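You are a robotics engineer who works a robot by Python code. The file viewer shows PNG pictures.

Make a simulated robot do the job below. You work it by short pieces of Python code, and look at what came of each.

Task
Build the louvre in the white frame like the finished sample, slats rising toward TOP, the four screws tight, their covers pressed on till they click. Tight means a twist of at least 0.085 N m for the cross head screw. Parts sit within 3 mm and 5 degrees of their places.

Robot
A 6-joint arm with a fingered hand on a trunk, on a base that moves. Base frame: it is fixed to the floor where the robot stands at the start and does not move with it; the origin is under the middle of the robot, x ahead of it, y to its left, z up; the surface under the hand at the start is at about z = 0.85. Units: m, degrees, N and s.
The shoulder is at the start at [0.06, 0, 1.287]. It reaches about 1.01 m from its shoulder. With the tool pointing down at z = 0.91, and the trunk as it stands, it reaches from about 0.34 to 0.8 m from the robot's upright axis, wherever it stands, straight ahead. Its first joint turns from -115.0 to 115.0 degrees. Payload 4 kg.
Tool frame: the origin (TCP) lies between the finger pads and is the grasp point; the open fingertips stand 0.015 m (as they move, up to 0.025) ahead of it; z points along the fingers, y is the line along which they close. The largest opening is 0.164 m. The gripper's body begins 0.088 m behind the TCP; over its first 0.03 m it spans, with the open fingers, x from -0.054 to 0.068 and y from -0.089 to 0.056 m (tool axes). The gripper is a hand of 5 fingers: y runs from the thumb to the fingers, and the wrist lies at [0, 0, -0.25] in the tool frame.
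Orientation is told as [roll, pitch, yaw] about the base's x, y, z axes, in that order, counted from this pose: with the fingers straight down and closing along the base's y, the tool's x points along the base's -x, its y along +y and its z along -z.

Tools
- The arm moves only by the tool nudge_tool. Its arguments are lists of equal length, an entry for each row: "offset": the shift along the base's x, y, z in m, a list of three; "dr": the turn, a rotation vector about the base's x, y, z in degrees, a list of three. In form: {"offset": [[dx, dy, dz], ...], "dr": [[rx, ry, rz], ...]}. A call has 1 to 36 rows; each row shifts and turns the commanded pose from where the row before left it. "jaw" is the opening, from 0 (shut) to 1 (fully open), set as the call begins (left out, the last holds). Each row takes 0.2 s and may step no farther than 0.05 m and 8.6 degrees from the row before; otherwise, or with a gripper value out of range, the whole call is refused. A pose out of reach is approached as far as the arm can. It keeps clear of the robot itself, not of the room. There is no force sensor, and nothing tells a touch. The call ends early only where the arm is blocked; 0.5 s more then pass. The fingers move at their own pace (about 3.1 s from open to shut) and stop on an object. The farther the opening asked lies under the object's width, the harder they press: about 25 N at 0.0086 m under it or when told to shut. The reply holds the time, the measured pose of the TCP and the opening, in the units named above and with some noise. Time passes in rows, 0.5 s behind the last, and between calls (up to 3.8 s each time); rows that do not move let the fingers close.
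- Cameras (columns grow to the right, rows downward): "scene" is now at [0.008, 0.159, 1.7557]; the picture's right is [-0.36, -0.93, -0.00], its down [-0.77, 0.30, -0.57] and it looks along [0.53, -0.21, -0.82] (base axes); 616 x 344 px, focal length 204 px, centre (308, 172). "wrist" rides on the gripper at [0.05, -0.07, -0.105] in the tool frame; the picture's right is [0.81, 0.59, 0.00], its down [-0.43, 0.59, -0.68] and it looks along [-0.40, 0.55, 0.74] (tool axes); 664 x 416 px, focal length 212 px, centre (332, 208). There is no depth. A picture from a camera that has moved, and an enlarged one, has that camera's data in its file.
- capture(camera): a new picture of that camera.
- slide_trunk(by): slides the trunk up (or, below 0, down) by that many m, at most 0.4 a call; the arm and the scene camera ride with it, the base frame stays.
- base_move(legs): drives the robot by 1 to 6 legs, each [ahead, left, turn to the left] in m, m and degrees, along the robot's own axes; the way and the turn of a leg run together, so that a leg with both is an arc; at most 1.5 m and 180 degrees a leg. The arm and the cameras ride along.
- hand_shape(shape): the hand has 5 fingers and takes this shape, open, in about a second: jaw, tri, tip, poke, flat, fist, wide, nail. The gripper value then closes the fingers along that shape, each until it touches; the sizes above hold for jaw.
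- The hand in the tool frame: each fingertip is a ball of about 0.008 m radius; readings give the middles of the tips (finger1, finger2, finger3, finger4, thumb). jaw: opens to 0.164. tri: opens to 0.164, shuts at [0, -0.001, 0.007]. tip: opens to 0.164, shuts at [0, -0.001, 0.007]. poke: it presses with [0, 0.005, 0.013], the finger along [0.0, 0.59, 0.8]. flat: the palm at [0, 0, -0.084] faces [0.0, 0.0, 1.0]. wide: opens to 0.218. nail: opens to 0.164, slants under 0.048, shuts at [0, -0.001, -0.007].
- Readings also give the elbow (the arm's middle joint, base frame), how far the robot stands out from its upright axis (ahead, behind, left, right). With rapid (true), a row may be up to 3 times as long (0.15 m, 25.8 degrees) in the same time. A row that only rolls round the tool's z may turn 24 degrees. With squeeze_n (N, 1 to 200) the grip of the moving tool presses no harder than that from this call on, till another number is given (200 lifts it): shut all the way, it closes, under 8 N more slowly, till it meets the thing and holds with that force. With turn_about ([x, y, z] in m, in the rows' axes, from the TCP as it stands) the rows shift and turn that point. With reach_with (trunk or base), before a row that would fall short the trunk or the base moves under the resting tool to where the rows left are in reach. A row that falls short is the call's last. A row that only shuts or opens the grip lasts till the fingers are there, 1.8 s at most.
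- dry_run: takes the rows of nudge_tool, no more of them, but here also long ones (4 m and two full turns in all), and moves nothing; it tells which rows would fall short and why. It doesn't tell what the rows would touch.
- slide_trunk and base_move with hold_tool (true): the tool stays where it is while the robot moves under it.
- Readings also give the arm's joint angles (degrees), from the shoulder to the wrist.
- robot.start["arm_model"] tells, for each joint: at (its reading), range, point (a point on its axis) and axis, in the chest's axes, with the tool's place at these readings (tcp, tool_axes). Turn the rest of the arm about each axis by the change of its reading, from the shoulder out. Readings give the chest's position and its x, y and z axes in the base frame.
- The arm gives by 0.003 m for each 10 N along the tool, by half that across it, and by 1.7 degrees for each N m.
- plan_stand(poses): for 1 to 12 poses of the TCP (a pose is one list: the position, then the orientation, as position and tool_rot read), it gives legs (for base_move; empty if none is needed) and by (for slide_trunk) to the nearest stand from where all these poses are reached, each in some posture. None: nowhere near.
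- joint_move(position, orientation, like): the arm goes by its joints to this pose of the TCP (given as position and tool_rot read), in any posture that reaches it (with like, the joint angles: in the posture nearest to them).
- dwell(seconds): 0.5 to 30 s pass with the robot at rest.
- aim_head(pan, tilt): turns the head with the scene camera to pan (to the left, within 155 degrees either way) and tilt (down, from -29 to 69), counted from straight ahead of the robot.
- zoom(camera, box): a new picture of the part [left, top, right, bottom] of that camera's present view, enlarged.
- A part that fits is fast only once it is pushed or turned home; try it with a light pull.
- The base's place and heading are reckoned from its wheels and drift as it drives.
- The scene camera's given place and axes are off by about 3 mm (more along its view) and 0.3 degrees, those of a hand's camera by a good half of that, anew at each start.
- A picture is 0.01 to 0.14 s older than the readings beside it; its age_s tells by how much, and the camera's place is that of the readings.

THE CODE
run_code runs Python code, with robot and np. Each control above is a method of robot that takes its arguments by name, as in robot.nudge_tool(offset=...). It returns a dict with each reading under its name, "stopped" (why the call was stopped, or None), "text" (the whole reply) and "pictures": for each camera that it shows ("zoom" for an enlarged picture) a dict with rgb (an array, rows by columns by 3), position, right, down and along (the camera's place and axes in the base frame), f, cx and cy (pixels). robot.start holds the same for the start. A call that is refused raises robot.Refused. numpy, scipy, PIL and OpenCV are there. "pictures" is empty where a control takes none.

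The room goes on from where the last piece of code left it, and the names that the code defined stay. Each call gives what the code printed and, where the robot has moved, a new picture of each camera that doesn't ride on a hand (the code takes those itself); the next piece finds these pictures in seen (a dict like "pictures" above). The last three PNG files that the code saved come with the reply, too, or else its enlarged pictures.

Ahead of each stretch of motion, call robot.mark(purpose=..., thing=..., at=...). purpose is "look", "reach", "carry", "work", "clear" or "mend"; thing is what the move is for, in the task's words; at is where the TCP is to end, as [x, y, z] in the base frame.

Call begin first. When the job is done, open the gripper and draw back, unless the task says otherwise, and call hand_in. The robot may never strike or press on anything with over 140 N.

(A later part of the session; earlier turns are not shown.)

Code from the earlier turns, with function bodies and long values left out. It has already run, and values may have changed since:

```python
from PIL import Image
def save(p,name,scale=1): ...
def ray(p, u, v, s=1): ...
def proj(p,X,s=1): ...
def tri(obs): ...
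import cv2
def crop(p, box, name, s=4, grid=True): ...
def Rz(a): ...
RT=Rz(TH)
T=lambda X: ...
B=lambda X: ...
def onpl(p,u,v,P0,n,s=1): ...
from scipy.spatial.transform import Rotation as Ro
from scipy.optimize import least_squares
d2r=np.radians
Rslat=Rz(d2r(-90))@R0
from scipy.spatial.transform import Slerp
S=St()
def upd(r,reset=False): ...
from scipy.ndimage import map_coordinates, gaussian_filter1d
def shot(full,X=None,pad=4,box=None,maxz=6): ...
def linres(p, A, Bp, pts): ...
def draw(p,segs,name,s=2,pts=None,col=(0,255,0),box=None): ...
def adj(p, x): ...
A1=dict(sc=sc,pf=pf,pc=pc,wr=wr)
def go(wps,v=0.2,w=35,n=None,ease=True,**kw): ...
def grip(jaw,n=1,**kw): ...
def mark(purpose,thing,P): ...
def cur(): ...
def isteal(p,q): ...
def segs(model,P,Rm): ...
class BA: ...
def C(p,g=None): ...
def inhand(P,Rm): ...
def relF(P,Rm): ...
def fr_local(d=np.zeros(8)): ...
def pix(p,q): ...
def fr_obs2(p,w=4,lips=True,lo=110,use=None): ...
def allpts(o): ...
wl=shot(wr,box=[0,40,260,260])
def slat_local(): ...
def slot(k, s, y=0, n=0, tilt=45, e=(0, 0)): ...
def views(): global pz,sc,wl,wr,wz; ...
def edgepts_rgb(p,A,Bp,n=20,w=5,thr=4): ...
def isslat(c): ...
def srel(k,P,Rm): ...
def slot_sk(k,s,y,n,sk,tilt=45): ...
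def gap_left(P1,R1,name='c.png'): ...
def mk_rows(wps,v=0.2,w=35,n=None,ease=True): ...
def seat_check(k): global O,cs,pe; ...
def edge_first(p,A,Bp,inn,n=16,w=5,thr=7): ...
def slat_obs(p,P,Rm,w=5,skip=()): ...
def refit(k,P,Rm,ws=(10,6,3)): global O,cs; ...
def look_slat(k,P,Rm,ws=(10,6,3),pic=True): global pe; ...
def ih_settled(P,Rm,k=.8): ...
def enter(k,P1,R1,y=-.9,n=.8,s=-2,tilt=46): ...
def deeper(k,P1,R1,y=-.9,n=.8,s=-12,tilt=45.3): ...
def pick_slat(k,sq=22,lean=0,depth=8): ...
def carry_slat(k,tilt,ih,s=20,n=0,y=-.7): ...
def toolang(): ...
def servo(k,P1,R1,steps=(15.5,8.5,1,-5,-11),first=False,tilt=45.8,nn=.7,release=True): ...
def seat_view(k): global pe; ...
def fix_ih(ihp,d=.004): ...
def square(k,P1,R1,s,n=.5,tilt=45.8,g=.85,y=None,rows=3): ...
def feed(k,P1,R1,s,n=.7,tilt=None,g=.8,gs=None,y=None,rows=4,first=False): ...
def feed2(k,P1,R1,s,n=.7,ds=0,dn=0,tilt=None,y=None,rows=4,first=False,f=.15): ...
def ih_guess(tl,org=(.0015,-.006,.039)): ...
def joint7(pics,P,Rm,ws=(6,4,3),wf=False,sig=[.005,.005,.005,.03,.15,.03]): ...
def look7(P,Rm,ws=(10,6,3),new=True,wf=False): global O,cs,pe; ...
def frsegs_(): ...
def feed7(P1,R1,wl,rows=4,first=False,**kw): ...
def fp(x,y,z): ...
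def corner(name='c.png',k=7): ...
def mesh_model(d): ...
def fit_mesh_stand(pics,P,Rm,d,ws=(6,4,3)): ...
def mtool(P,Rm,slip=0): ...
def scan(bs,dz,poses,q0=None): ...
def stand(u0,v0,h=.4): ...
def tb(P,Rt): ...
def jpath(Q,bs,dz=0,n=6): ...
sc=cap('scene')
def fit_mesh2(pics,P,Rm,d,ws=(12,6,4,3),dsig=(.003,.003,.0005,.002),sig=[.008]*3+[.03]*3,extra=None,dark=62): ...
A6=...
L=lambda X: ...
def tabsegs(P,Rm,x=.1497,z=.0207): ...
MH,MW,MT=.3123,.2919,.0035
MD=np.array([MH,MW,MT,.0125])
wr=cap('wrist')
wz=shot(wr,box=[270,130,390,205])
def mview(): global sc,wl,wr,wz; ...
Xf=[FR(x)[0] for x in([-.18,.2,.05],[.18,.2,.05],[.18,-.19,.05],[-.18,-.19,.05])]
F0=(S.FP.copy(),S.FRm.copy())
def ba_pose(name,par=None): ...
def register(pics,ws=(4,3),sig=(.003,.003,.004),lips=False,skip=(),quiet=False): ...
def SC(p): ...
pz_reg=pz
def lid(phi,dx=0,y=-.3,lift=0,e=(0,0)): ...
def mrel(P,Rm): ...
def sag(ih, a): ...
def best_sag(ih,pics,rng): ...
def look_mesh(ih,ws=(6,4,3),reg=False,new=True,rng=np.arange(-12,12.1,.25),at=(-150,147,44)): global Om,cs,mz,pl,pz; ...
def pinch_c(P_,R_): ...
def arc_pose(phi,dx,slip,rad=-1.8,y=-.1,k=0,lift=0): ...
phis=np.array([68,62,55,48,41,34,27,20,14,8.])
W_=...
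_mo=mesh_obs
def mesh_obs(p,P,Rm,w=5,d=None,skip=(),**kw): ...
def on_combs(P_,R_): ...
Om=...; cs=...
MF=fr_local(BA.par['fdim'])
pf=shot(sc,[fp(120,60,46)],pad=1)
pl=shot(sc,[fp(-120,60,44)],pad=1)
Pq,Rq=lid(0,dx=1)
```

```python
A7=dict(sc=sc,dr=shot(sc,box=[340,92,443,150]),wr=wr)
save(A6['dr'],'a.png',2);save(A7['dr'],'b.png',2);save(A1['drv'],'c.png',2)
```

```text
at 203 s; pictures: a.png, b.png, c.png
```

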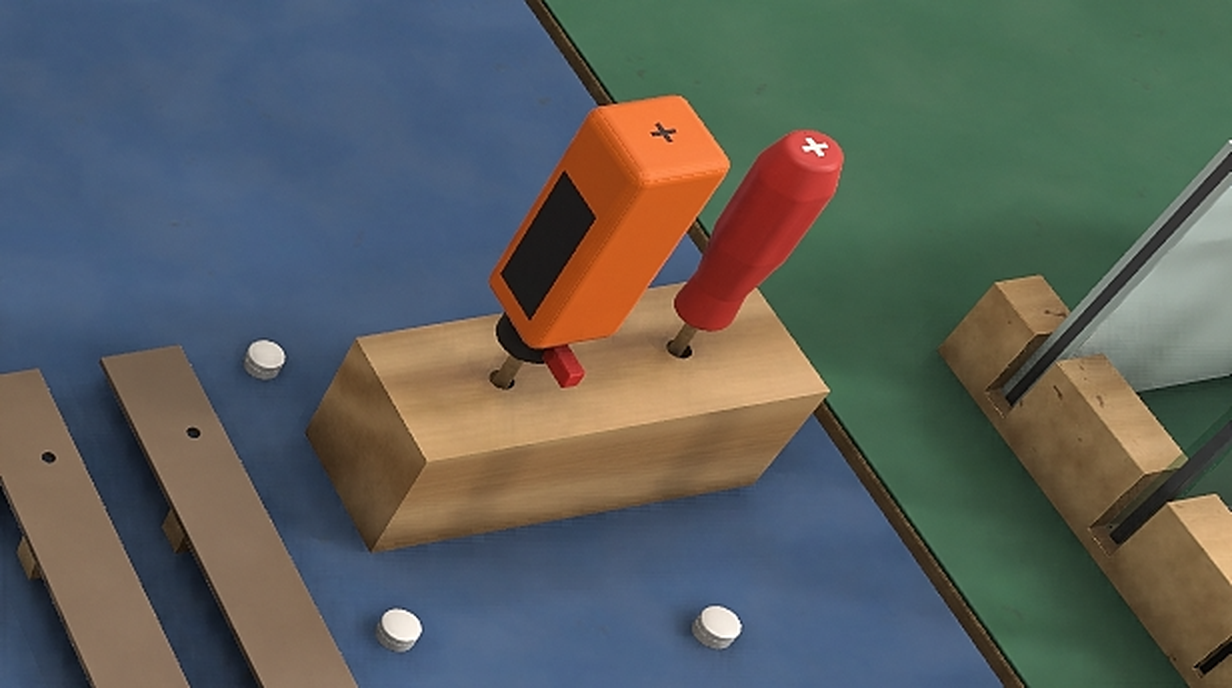

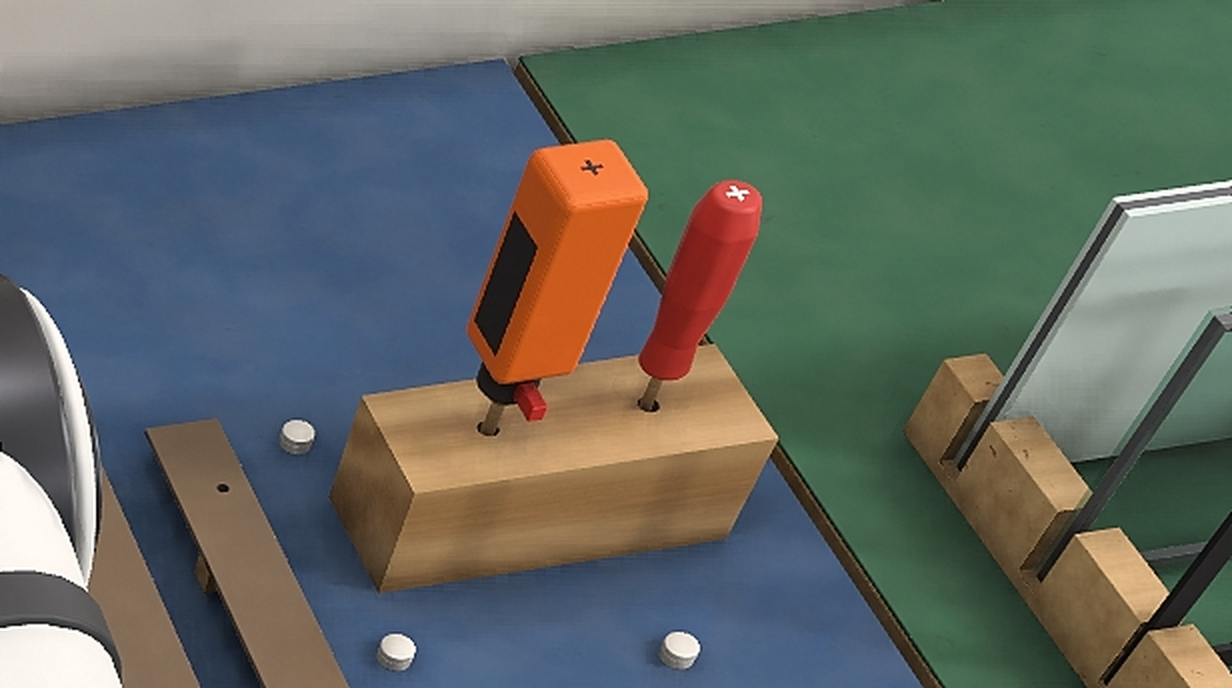

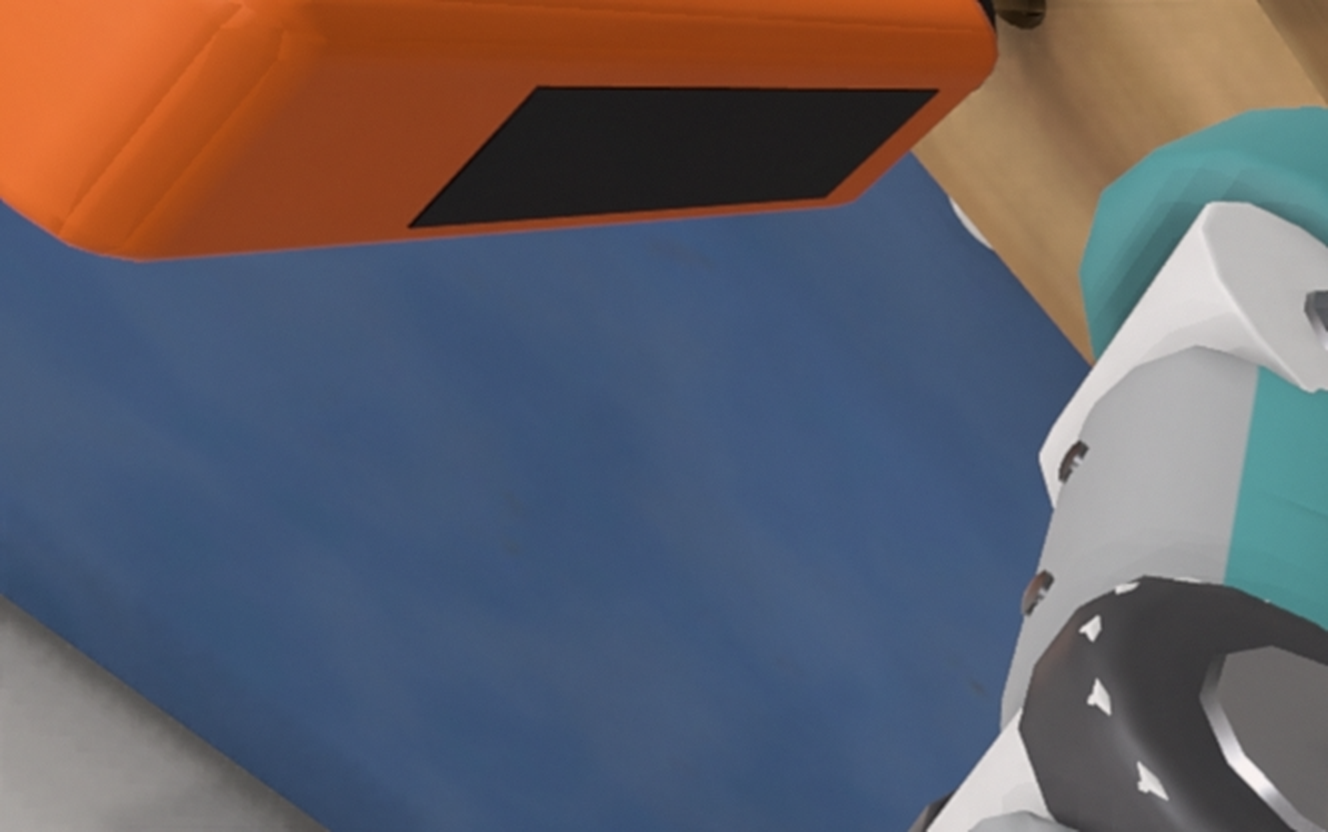

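```python
ca,cb=SC(A6['st']),SC(pz_reg)
D1=T(S.FP-F0[0]);print(D1)
def shiftcam(c,d): q=dict(c);q['position']=np.array(c['position'])+B(d);return q
ca=shiftcam(ca,D1)
pairs={'s1 far hole':((436,158),(962,130)),'s1 near hole':((614,541),(1098,442)),'s2 far hole':((553,138),(1072,114)),'s2 near hole':((745,515),(1220,423)),
's1 fl':((363,98),(900,79)),'s1 fr':((429,87),(961,72)),'s1 nl':((610,645),(1085,527)),'s1 nr':((682,629),(1153,515)),'s2 fl':((477,79),(1006,63)),'s2 fr':((543,68),(1066,57)),
'frame far hole':((286,153),(818,118)),'frame near hole':((447,546),(939,437)),'cover1':((610,75),(1134,67)),'cover2':((718,293),(1216,248))}
for k,(a,b) in pairs.items():
    X,e=tri([ray(ca,*a,2),ray(cb,*b,2)]);print(k,T(X).round(4),round(e[0]*1000,1))
da,db=shiftcam(SC(A6['dr']),D1),SC(A7['dr'])
pairs={'drv top':((663,132),(592,167)),'red top':((815,147),(738,192)),'drv hole':((502,379),(488,429)),'red hole':((679,348),(649,404)),'blk fl':((357,338),(363,396)),'blk nl':((427,461),(413,493)),'blk nr':((829,393),(778,439)),'blk nl low':((372,551),(380,591)),
'pad top far':((566,172),(516,212)),'pad top near':((595,217),(537,246)),'pad low near':((532,319),(496,356)),'pad low far':((501,276),(474,322)),'cover3':((718,622),(681,646)),'slide end':((572,374),(537,410))}
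for k,(a,b) in pairs.items():
    X,e=tri([ray(da,*a,2),ray(db,*b,2)]);print(k,T(X).round(4),round(e[0]*1000,1))
```

```text
[0.0018 0.0004 0.    ]
s1 far hole [ 0.743  -0.2837  0.8745] 0.1
s1 near hole [ 0.5042 -0.282   0.8754] 0.3
s2 far hole [ 0.7425 -0.3533  0.8745] 0.0
s2 near hole [ 0.5047 -0.3526  0.8728] 0.1
s1 fl [ 0.7922 -0.2594  0.8745] 0.7
s1 fr [ 0.7935 -0.3     0.8718] 0.0
s1 nl [ 0.4549 -0.2578  0.8733] 0.2
s1 nr [ 0.4559 -0.296   0.8714] 0.1
s2 fl [ 0.7892 -0.3263  0.8779] 0.4
s2 fr [ 0.7905 -0.3672  0.8748] 0.8
frame far hole [ 0.7484 -0.193   0.8975] 0.1
frame near hole [ 0.5104 -0.1919  0.8966] 0.2
cover1 [ 0.79   -0.4151  0.8571] 0.1
cover2 [ 0.6353 -0.4072  0.8589] 0.3
drv top [ 0.711  -0.4697  1.0755] 0.1
red top [ 0.7132 -0.5512  1.0474] 0.2
drv hole [ 0.7124 -0.4699  0.9202] 0.1
red hole [ 0.7119 -0.5544  0.9207] 0.1
blk fl [ 0.747  -0.4183  0.9202] 0.0
blk nl [ 0.6768 -0.4158  0.9222] 0.3
blk nr [ 0.6747 -0.604   0.9221] 0.2
blk nl low [ 0.6776 -0.4178  0.8523] 0.0
pad top far [ 0.7221 -0.4483  1.0464] 0.0
pad top near [ 0.6975 -0.4472  1.0471] 0.2
pad low near [ 0.6979 -0.4483  0.9836] 0.4
pad low far [ 0.7226 -0.4479  0.9828] 0.1
cover3 [ 0.6086 -0.5464  0.8569] 0.1
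slide end [ 0.6849 -0.4715  0.9572] 0.2
at 203 s; pictures: none, as the robot has not moved
```

```python
RL=Rz(d2r(-90))@Rslat;p0,r0=cur();Ptr=np.array([.462,-.165,.975])
mark('clear','mesh in the frame',Ptr)
grip(.1,n=1)
sl=Slerp([0,1],Ro.from_matrix([r0,RL]))
go([(p0+[-.005,0,.028],r0),([.70,-.06,.972],sl(.2).as_matrix()),(Ptr,RL)],v=.22,w=45)
mview();pm_=shot(sc,Xf);save(pm_,'a.png',2);save(wr,'b.png',2);A8=dict(sc=sc,pm=pm_,wr=wr)
print(S.r['robot x, y, heading'],S.r['chest position'])
```

```text
t 204.3 stopped None | TCP(table) [ 0.7772 -0.0373  0.9125] cmd-meas mm [ 1.5  1.4 -1.6] rot err [ 0.08  0.3  -0.08] w 0.0183 q [10. 80.  0. 37.  0. 54.  1.] chest z 1.2859
t 207.6 stopped None | TCP(table) [ 0.4606 -0.1657  0.9765] cmd-meas mm [ 1.4  0.7 -1.5] rot err [0.5  0.1  0.15] w 0.0158 q [ 26.  35.   0. 114.  -1.  31.  74.] chest z 1.286
[-0.0648, -0.0257, 0.7] [-0.0612, -0.0264, 1.286]
at 208 s; pictures: scene, a.png, b.png
```

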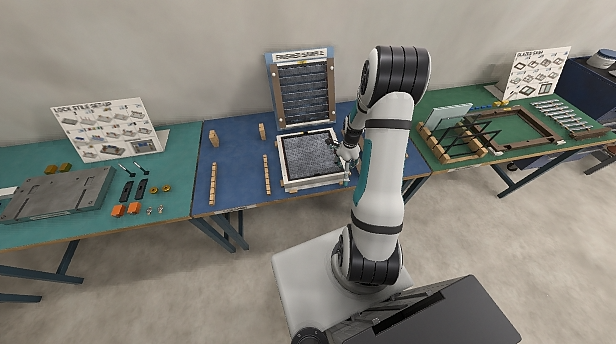

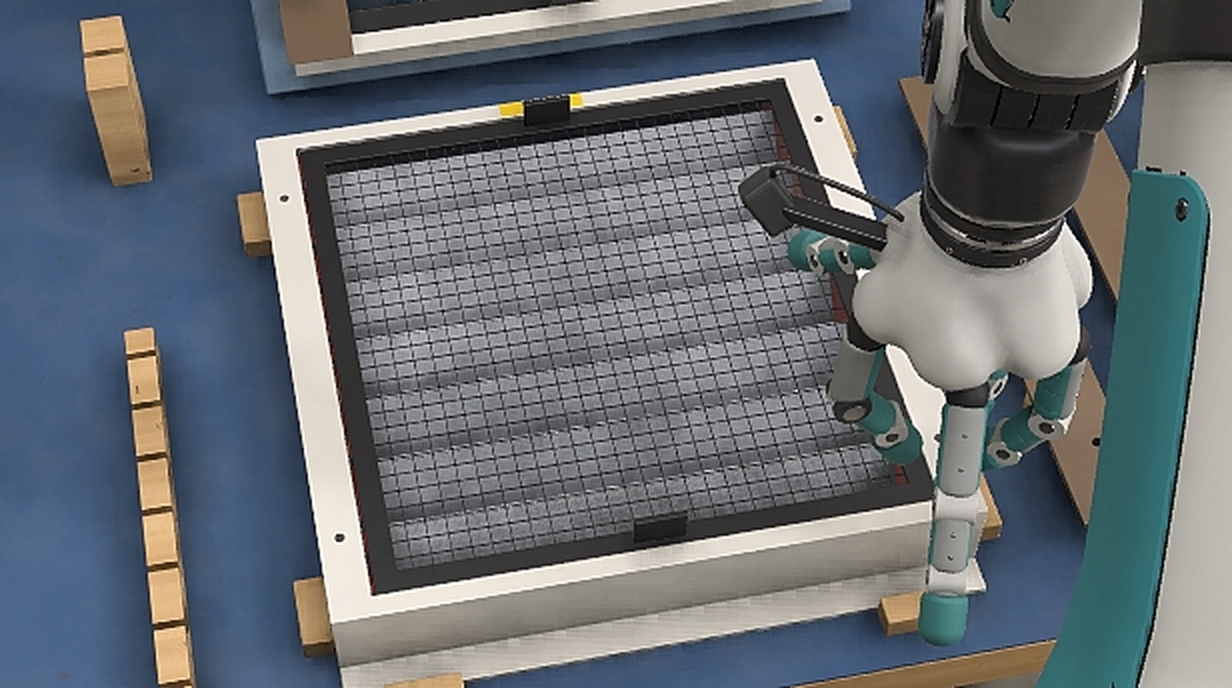

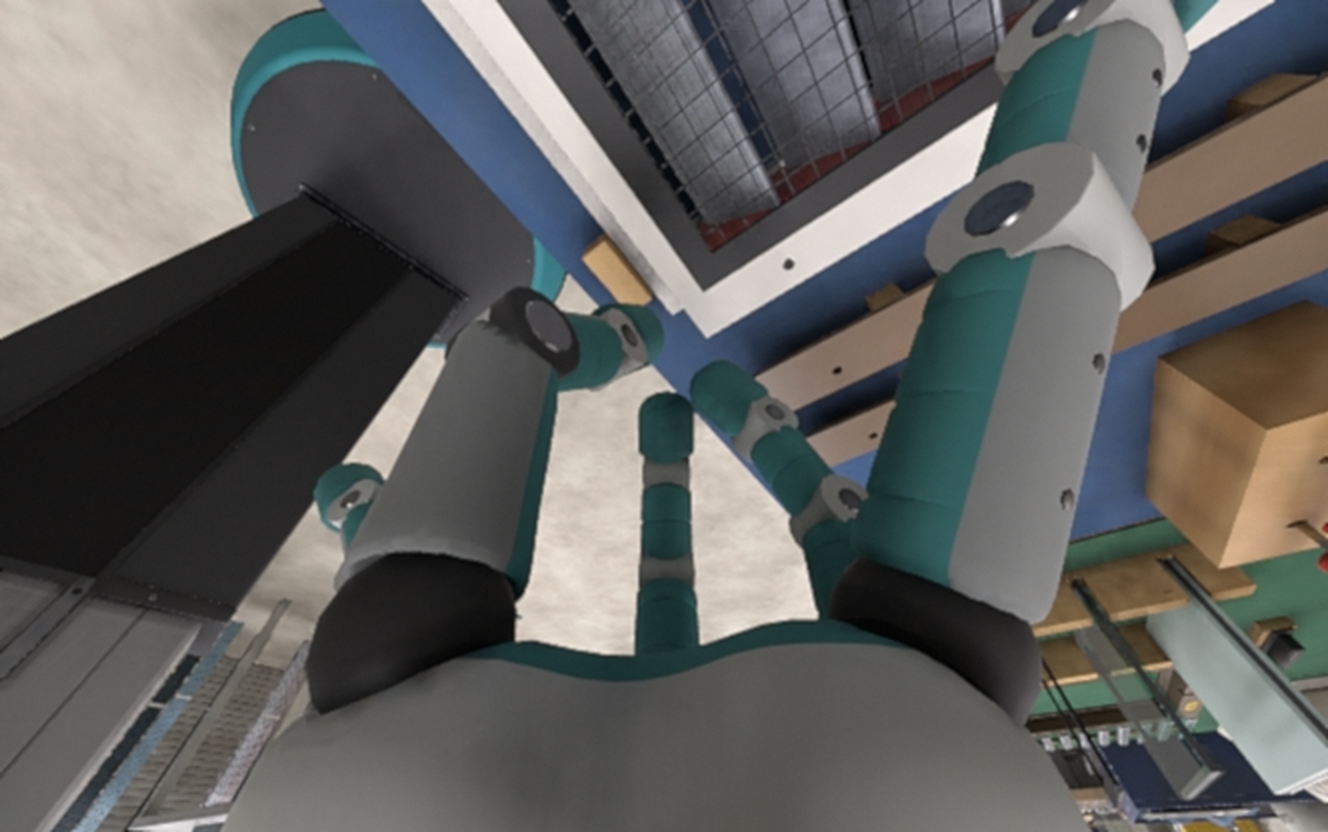

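```python
d=Rz(d2r(-.7))@B(np.array([.164,-.182,0]));print(d)
mark('reach','outer brown strip',cur()[0]+[.164,-.182,0])
r=robot.base_move(legs=[[float(d[0]),float(d[1]),0]]);upd(r,True);print(r['stopped'],r['robot x, y, heading'],r['chest position'],r['clock'],T(S.P),r['joint angles'])
mview();pz=shot(sc,Xf);ps=shot(sc,[B(np.array(x)) for x in([.45,-.25,.875],[.8,-.25,.875],[.45,-.38,.875],[.8,-.38,.875])],pad=4)
draw(SC(pz),frsegs_(),'a.png');save(wr,'b.png',2);save(ps,'c.png',2)
```

```text
[ 0.1294 -0.2081  0.    ]
None [0.0703, -0.2335, 0.5] [0.0713, -0.2322, 1.2865] 209.8 [ 0.6251 -0.346   0.9765] [26.5, 35.2, 0.0, 113.7, -0.6, 31.0, 73.9]
at 210 s; pictures: scene, a.png, b.png, c.png
```

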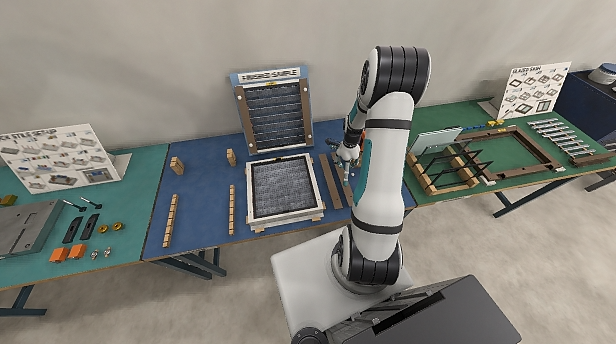

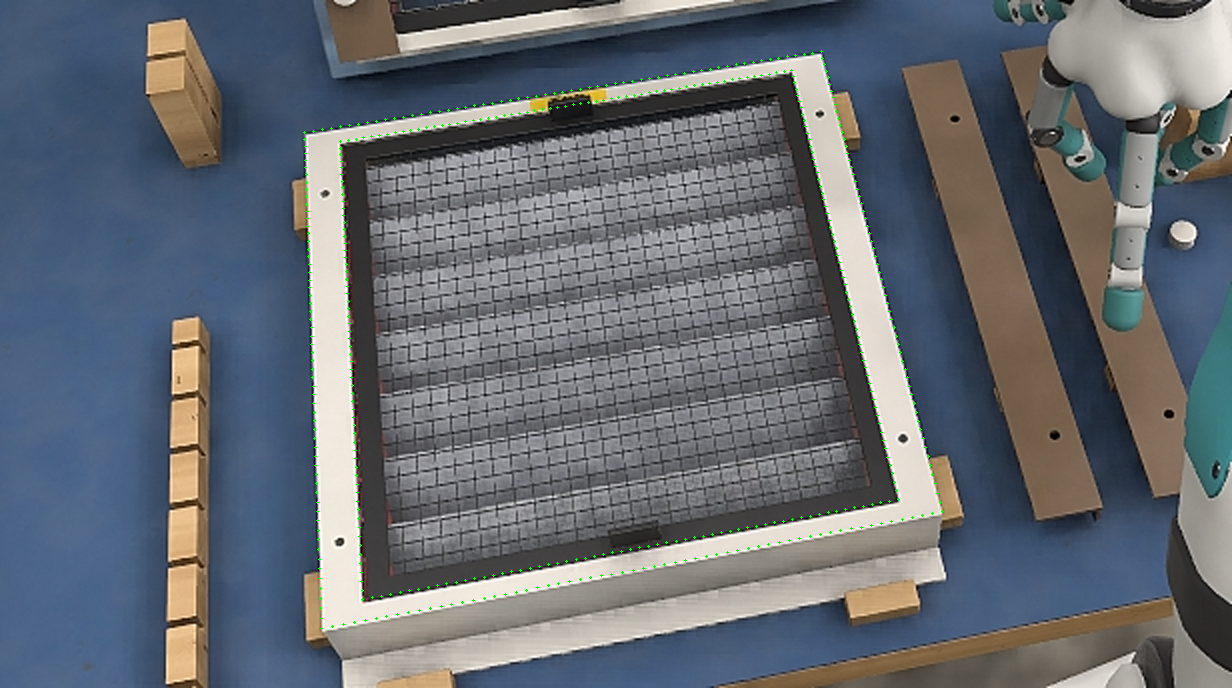

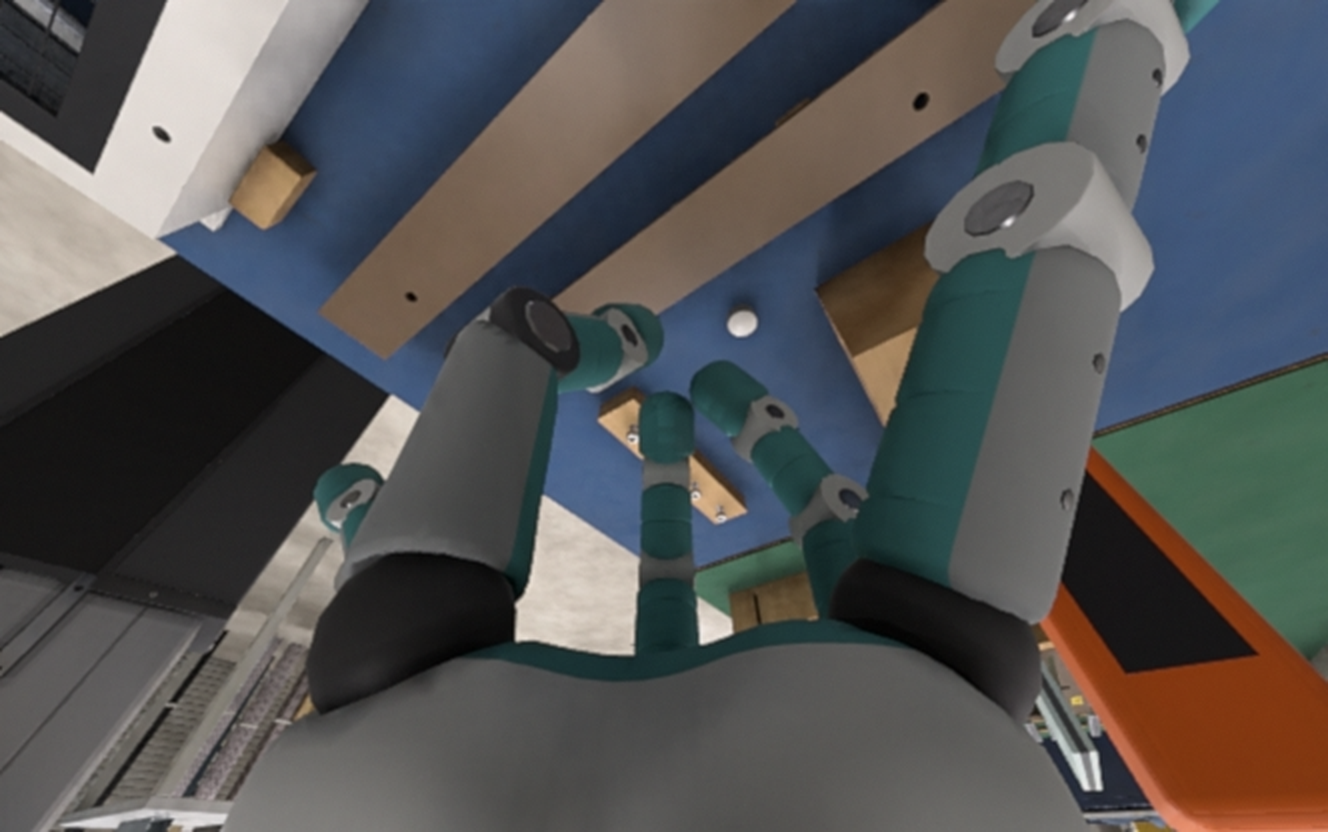

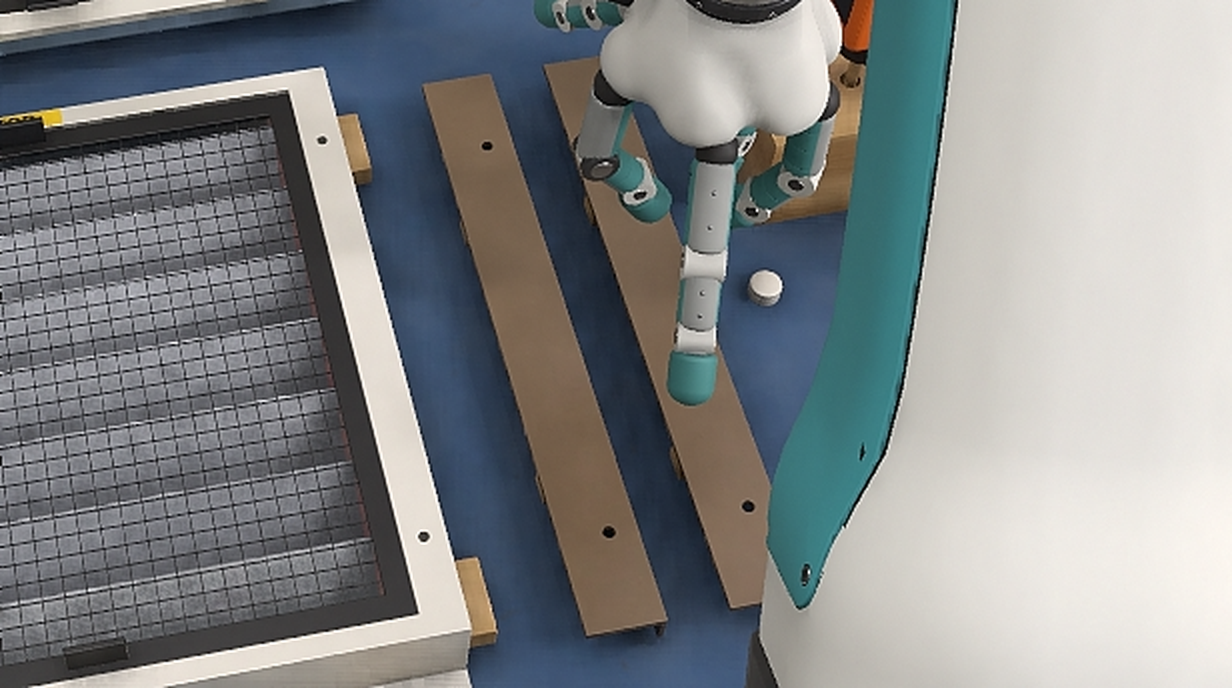

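```python
def blob(c,X,rad=.0026,nrm=np.array([0,0,1.]),res=.1,it=2,dark=True,span=2.2):
    # centre of a dark round hole near X, on the plane through X; returns 3D point, diameter, contrast
    ex=np.cross(nrm,[0,1,0]);ex/=np.linalg.norm(ex);ey=np.cross(nrm,ex);g=c['rgb'].astype(float)@[.5,.4,.1];X=np.array(X,float)
    for i in range(it+1):
        R_=rad*(span*1.6 if i==0 else span*.75);t=np.arange(-R_,R_,res/1000);U,V=np.meshgrid(t,t);G=X+U[...,None]*ex+V[...,None]*ey;q=proj(c,G)
        I=map_coordinates(g,[q[...,1]-.5,q[...,0]-.5],order=3,mode='nearest');rr=np.hypot(U,V)
        if i==0:
            J=gaussian_filter(I,rad*1000/res*.6)-gaussian_filter(I,rad*1000/res*1.3);J[rr>R_-rad]=1e9;k=np.unravel_index(np.argmin(J),J.shape);X=G[k];continue
        bg=np.median(I[(rr>R_*.85)&(rr<R_)]);lo=np.percentile(I[rr<rad*.7],50);w=np.clip(((bg-I)/(bg-lo)-.25)/.5,0,1)*(rr<R_)
        X=X+((w*U).sum()*ex+(w*V).sum()*ey)/w.sum()
    return X,2*np.sqrt(w.sum()/np.pi)*res,bg-lo
from scipy.ndimage import gaussian_filter
Oreg=register([SC(pz)],skip=(0,1,2,3))
PFc=lambda X:(S.FRm.T@(X-S.FP)*1000).round(2)
for sx in(-1,1):
    for sy in(-1,1):
        z6=shot(sc,[fp(sx*119,sy*158,46.2)],pad=1);X,dd,ct=blob(SC(z6),fp(sx*119,sy*158.3,46.2));print('frame hole',PFc(X),round(dd,2),round(ct))
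w1=shot(wr,box=[30,10,230,135]);X,dd,ct=blob(C(w1),fp(-119,-158.3,46.2));print('wrist near-right',PFc(X),dd)
save(w1,'a.png',2)
w2=shot(wr,box=[400,10,520,85]);save(w2,'b.png',2);w3=shot(wr,box=[150,110,270,185])
for nm,c,X0 in (('s1n',SC(ps),[.505,-.282,.874]),('s1f',SC(ps),[.743,-.284,.874]),('s2n',SC(ps),[.505,-.353,.874]),('w s2f',C(w2),[.743,-.353,.874]),('w s1n',C(w3),[.505,-.282,.874])):
    X,dd,ct=blob(c,B(np.array(X0)));print(nm,T(X).round(4),round(dd,2),round(ct))
z6=shot(sc,[B(np.array([.455,-.29,.87]))],pad=1);crop(z6,(260,140,340,200),'c.png',12)
```

```text
[(4, 38, -0.28), (5, 42, -0.08), (6, 38, -0.29), (7, 50, -0.04)]
  frame shift (table) [0.07 0.41 0.  ] yaw 0.087
frame hole [-119.34 -158.35   46.2 ] 5.31 160
frame hole [-119.37  158.19   46.2 ] 5.28 159
frame hole [ 119.3 -158.4   46.2] 5.16 159
frame hole [119.24 158.07  46.2 ] 5.23 150
wrist near-right [-120.76 -160.99   46.2 ] 5.14176011221075
s1n [ 0.504  -0.2831  0.874 ] 6.05 108
s1f [ 0.7425 -0.2841  0.874 ] 5.82 114
s2n [ 0.5037 -0.3527  0.874 ] 6.11 106
w s2f [ 0.7409 -0.3559  0.874 ] 6.02 105
w s1n [ 0.5035 -0.2856  0.874 ] 5.98 92
at 210 s; pictures: a.png, b.png, c.png
```

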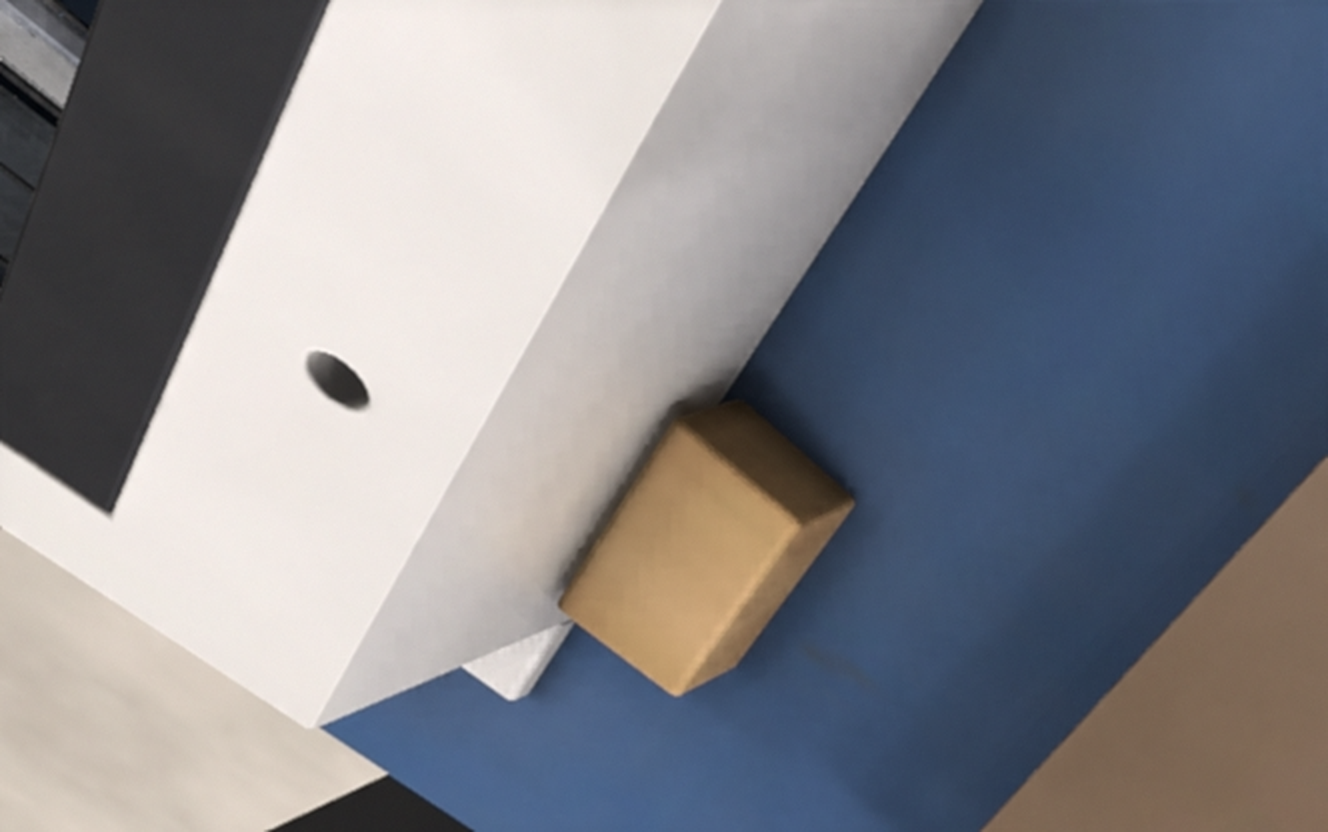

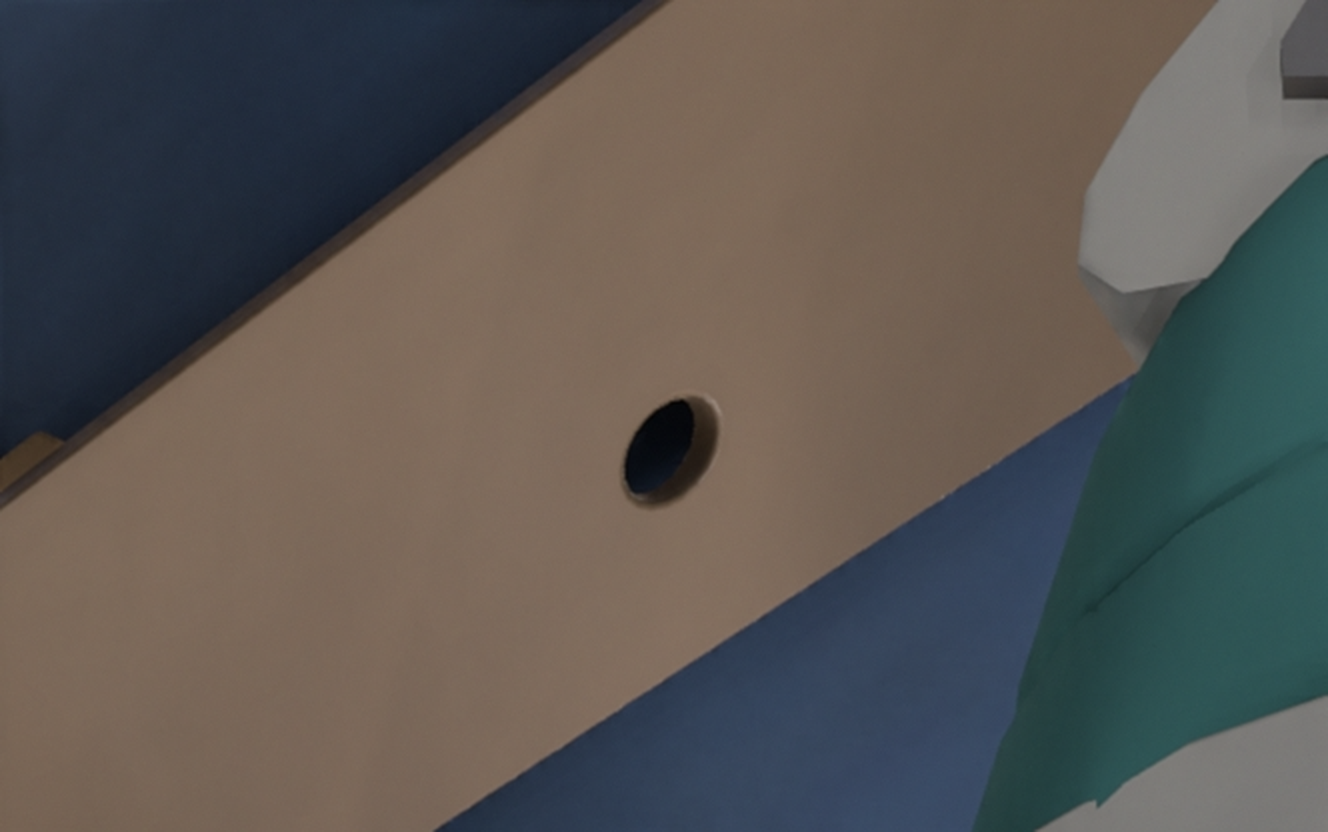

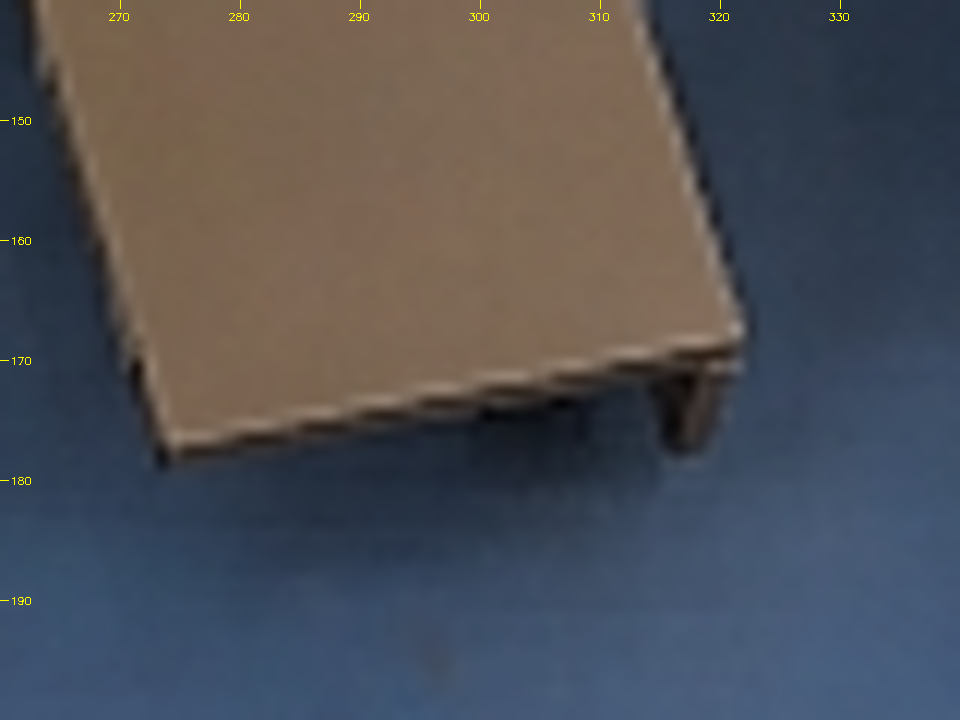

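```python
HX,HY=.1193,.15825;SD=np.array([.338,.0394,-.0047])   # strip: length, width, hole offset (flange at -y); origin on the top face
def strip_model(d):
    L,W=d[0]/2,d[1]/2
    return [('r',np.array([-L,-W,0]),np.array([L,-W,0])),('f',np.array([L,-W,0]),np.array([L,W,0])),('l',np.array([L,W,0]),np.array([-L,W,0])),('n',np.array([-L,W,0]),np.array([-L,-W,0]))]
def isbrown(c): return (c[:,0]>c[:,2]+12)&(c[:,0]>c[:,1]+6)&(c[:,0]<c[:,1]*1.5)&(c[:,0]>70)&(c[:,1]<c[:,2]*1.42)
def edge_out(p,A,Bp,inn,test,n=16,w=5,thr=6):
    im=p['rgb'].astype(float);H,W=im.shape[:2];out=[]
    X=np.linspace(A,Bp,n);q=proj(p,X);e=proj(p,X+(Bp-A)*1e-3)-q;e/=np.linalg.norm(e,axis=1)[:,None];qin=proj(p,X+inn*1e-3)-q
    s=np.arange(-w-2,w+2.01,.25)
    for Xi,qi,ei,qn in zip(X,q,e,qin):
        if (Xi-p['position'])@p['along']<.01 or not(4<qi[0]<W-4 and 4<qi[1]<H-4): continue
        nn=np.array([-ei[1],ei[0]]);nn*=-np.sign(nn@qn)
        xy=qi+np.outer(s,nn)[None]+np.array([-2,-1,0,1,2])[:,None,None]*ei
        pr=np.stack([map_coordinates(im[...,k],[xy[...,1]-.5,xy[...,0]-.5],order=1,mode='nearest').mean(0) for k in range(3)])
        d=np.sqrt((gaussian_filter1d(pr,2.4,axis=1,order=1)**2).mean(0))*4
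        t=max(thr,.45*d[6:-6].max());ks=[k for k in range(8,len(s)-8) if d[k]>t and d[k]>=d[k-1] and d[k]>d[k+1]]
        if not ks: continue
        k=ks[0];dk=(d[k-1]-d[k+1])/(2*(d[k-1]-2*d[k]+d[k+1])-1e-9);pt=qi+nn*(s[k]+dk*.25)
        if test(pix(p,np.array([pt-nn*3,pt-nn*4.5]))).all() and not isteal(p,(pt+nn*2)[None])[0]: out.append(pt)
    return np.array(out).reshape(-1,2)
def strip_obs(p,P,Rm,w=5,d=None):
    out=[]
    for j,(n,a,b) in enumerate(strip_model(SD if d is None else d)):
        m=(a+b)/2;e=(b-a)*(.02 if n in'rl' else .1)
        q=edge_out(p,P+Rm@(a+e),P+Rm@(b-e),Rm@(-m/np.linalg.norm(m)),isbrown,n=50 if n in'rl' else 12,w=w)
        if len(q)>=4: out.append((j,q))
    return out
def hole_obs(c,X,rad,dr=(.8,1.25),tol=.004):
    H,W=c['rgb'].shape[:2];q=proj(c,X)
    if (X-c['position'])@c['along']<.01 or not(10<q[0]<W-10 and 10<q[1]<H-10): return None
    try: Y,dd,ct=blob(c,X,rad,res=.15)
    except Exception: return None
    if not(dr[0]<dd/2000/rad<dr[1]) or ct<45 or np.linalg.norm(Y-X)>tol: return None
    return proj(c,Y)
def fit_strip(pics,P,Rm,ws=(8,4,3),sig=[.004,.004,.003,.05,.02,.02],dsig=(1e-5,1e-5,1e-5),fskip=(0,1,2,3),fholes=((1,1),(1,-1),(-1,1),(-1,-1)),wsig=.0012,extra=None,quiet=False):
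    sg=np.r_[sig,dsig,[wsig]*3,[.002]*3,[.0005]*3,[.0012]*3];x=np.zeros(len(sg));MF=fr_local(BA.par['fdim']);PF,RF=S.FP,S.FRm
    def un(x):
        y=x*sg;return P+Rm@y[:3],Rm@Ro.from_rotvec(y[3:6]).as_matrix(),SD+y[6:9],[adj(c,y[9:15] if c['cam']=='wrist' else y[15:21]) for c in pics]
    for w in ws:
        P_,R_,d_,cs=un(x);O=[strip_obs(c,P_,R_,w,d_) for c in cs];OF=[[(j,q) for j,q in fr_obs2(c,w=min(w,5),lips=False) if j not in fskip] for c in cs]
        HS=[[(s,q) for s in(-1,1) for q in[hole_obs(c,P_+R_@[s*HX,d_[2],0],.003)] if q is not None and c['cam']=='scene'] for c in cs]
        HF=[[(X,q) for a,b in fholes for X in[PF+RF@[a*HX,b*HY,.0462]] for q in[hole_obs(c,X,.0026)] if q is not None] for c in cs]
        def parts(x):
            P_,R_,d_,cs=un(x);M=strip_model(d_);z=[np.zeros(0)]
            return [(np.concatenate(z+[linres(c,P_+R_@M[j][1],P_+R_@M[j][2],q) for j,q in o]),np.concatenate(z+[linres(c,PF+RF@MF[j][1],PF+RF@MF[j][2],q) for j,q in of]),
                     np.concatenate(z+[proj(c,P_+R_@[s*HX,d_[2],0])-q for s,q in hs]),np.concatenate(z+[proj(c,X)-q for X,q in hf])) for c,o,of,hs,hf in zip(cs,O,OF,HS,HF)]
        def res(x):
            f=lambda r,k:np.sign(r)*np.sqrt(np.log1p(r*r))*k;s=.6 if w<6 else 1.5;pp=parts(x)
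            return np.concatenate([f(np.r_[a,b]/s,.5) for a,b,_,_ in pp]+[f(np.r_[a,b]/s,2.5) for _,_,a,b in pp]+[x]+([extra(*un(x)[:2])] if extra else []))
        o=least_squares(res,x,max_nfev=40);x=o.x
    P_,R_,d_,cs=un(x);sd=np.sqrt(np.diag(np.linalg.inv(o.jac.T@o.jac)))*sg
    if not quiet:
        md=lambda a:round(float(np.median(abs(a))),2) if len(a) else None
        for c,(a,b,h,g) in zip(cs,parts(x)): print('  ',c['cam'],'strip',len(a),md(a),'frame',len(b),md(b),'holes',h.round(1),g.round(1))
        print('   dims',(d_*1000).round(2),'shifts',(x*sg*1000)[9:].round(1),'sd',(sd[:6]*1000).round(2))
    print('   rel frame',*relF(P_,R_),'holes',PFc(P_+R_@[-HX,d_[2],0]),PFc(P_+R_@[HX,d_[2],0]))
    return P_,R_,d_,cs,O
Ps1,Rs1,d1,cs,O=fit_strip([SC(ps),SC(pz),C(wr),C(w1),C(w3)],B(np.array([.6232,-.2789,.874])),RT@Rz(d2r(-.3)),dsig=(.002,.001,.001));SD=d1
draw(cs[2],segs(strip_model(SD),Ps1,Rs1)+frsegs_(),'b.png',pts=allpts([O[2]]))
Ps2,Rs2,d2,cs,O=fit_strip([SC(ps),SC(pz),C(wr),C(w1),C(w2)],B(np.array([.6232,-.3485,.874])),RT@Rz(d2r(-.3)))
draw(cs[0],segs(strip_model(SD),Ps2,Rs2)+segs(strip_model(SD),Ps1,Rs1),'a.png',pts=allpts([O[0]]));print(T(Ps1),T(Ps2))
c=SC(z6);e0=Ps1+Rs1@[-SD[0]/2,0,0]
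for q in((273.5,176.7),(273.5,179.2),(322,168),(321.5,171),(314,172),(316,178.2),(318.5,178)): print((Rs1.T@(onpl(c,*q,e0,Rs1[:,0])-Ps1)*1000).round(1))
```

```text
scene strip 124 0.05 frame 76 0.19 holes [-0.1  0.1  0.   0.1] [-0.1  0.1 -0.1 -0.1]
   scene strip 124 0.06 frame 168 0.07 holes [-0.  -0.1  0.1 -0.1] [-0.   0.  -0.1  0.1  0.  -0.1 -0.   0. ]
   wrist strip 80 0.15 frame 23 1.11 holes [] [0.1 0. ]
   wrist strip 12 0.17 frame 4 0.21 holes [] [-0.1 -0.1]
   wrist strip 43 0.08 frame 0 None holes [] []
   dims [337.82  39.29  -5.27] shifts [ 0.4 -1.8 -2.4  0.9 -0.9 -0.3  0.  -0.  -0.3  0.  -0.   0.1] sd [0.24 0.14 0.32 8.53 1.67 0.85]
   rel frame [  -4.2 -243.9   23.1] [-0.08 -0.06  0.03] holes [-123.49 -249.21   23.03] [ 115.11 -249.07   23.26]
   scene strip 80 0.05 frame 76 0.19 holes [-0.  0.] [-0.2  0.1 -0.2 -0.1]
   scene strip 77 0.06 frame 168 0.07 holes [-0. -0.] [-0.   0.  -0.1  0.1  0.  -0.1 -0.1  0. ]
   wrist strip 54 0.29 frame 23 1.14 holes [] [0.2 0. ]
   wrist strip 0 None frame 4 0.36 holes [] [-0.1 -0.1]
   wrist strip 14 0.21 frame 0 None holes [] []
   dims [337.82  39.29  -5.27] shifts [ 0.3 -1.8 -2.3  1.1 -0.9  0.   0.  -0.  -0.3  0.  -0.   0. ] sd [ 1.02  0.6   1.77 17.79  4.13  1.73]
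   rel frame [  -4.1 -313.6   23.1] [ 0.57 -0.02  0.02] holes [-123.42 -318.94   22.98] [ 115.18 -318.85   23.06]
[ 0.6236 -0.2785  0.8734] [ 0.6233 -0.3482  0.8733]
[-168.9   20.1    2. ]
[-168.9   19.6   -2.9]
[-168.9  -19.2    0.8]
[-168.9  -19.6   -4.9]
[-168.9  -13.4   -4. ]
[-168.9  -16.8  -17.2]
[-168.9  -18.9  -17.8]
at 210 s; pictures: b.png, a.png
```

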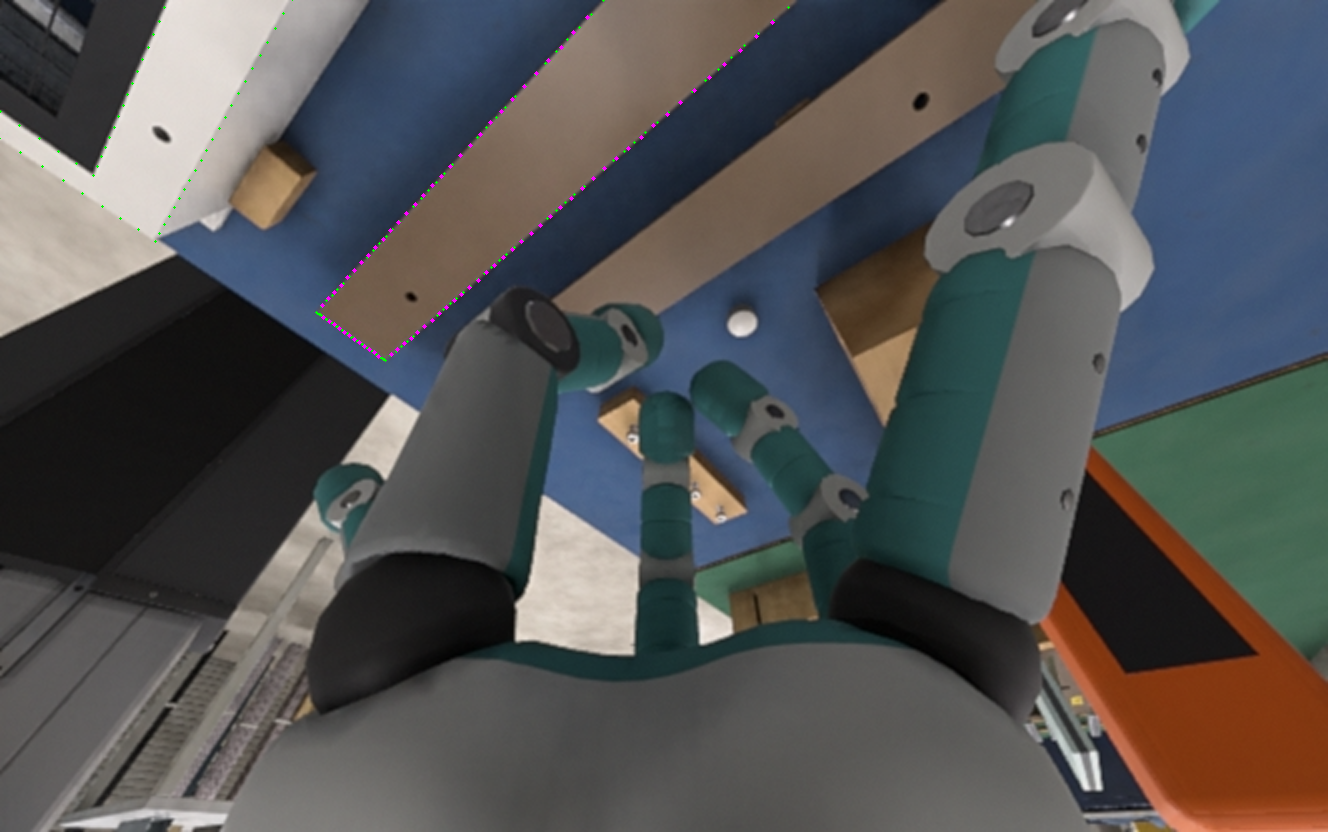

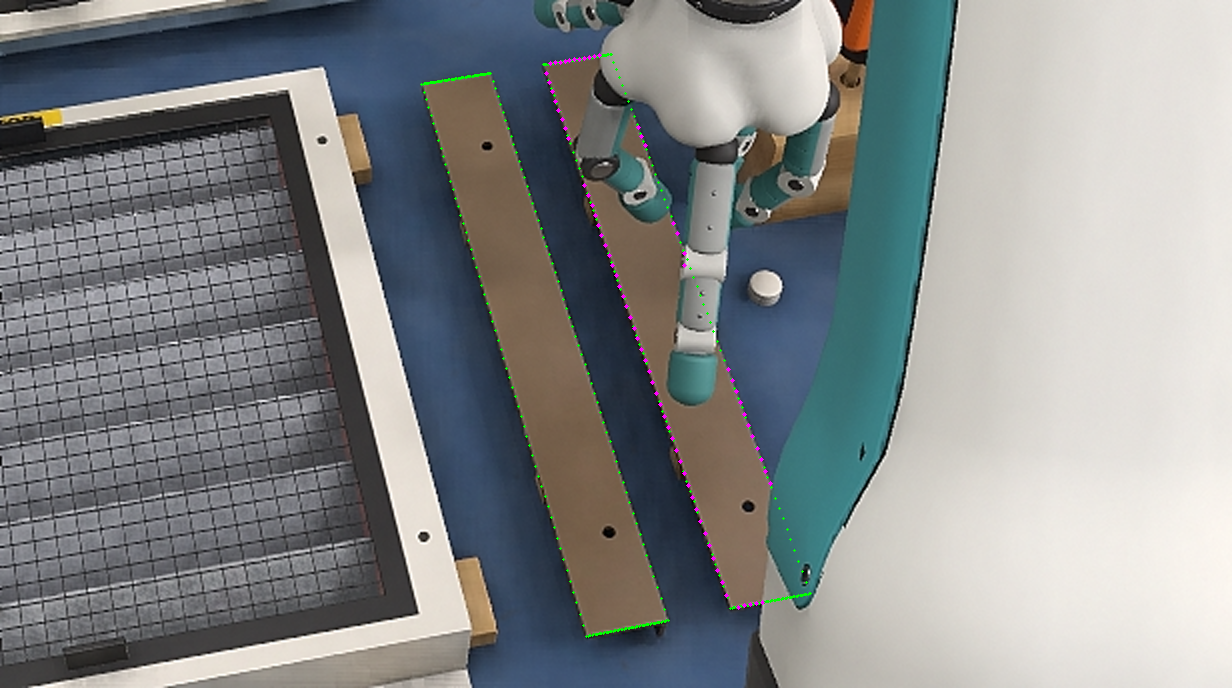

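```python
c=cs[4];eL=Ps2+Rs2@[0,SD[1]/2,0]
for q in((300,275),(300,256),(560,73),(560,54)): print((Rs2.T@(onpl(c,*q,eL,Rs2[:,1],2)-Ps2)*1000).round(2))
crop(w2,(120,105,190,155),'a.png',12);crop(w2,(295,185,375,265),'b.png',10)
hc=Ps2+Rs2@[HX,SD[2],0]
im=np.array(Image.open('b.png'))
for dz,col in((0,(0,255,0)),(-.003,(255,0,255))):
    t=np.linspace(0,2*np.pi,40);X=hc+np.c_[np.cos(t)*.003,np.sin(t)*.003,t*0+dz]
    for u in (proj(c,X)-[295,185])*10: cv2.circle(im,(int(u[0]),int(u[1])),2,col,-1)
Image.fromarray(im).save('b.png')
```

```text
[101.99  19.64  -1.37]
[103.28  19.64  -5.18]
[119.59  19.64  -2.09]
[121.06  19.64  -5.76]
at 210 s; pictures: a.png, b.png
```

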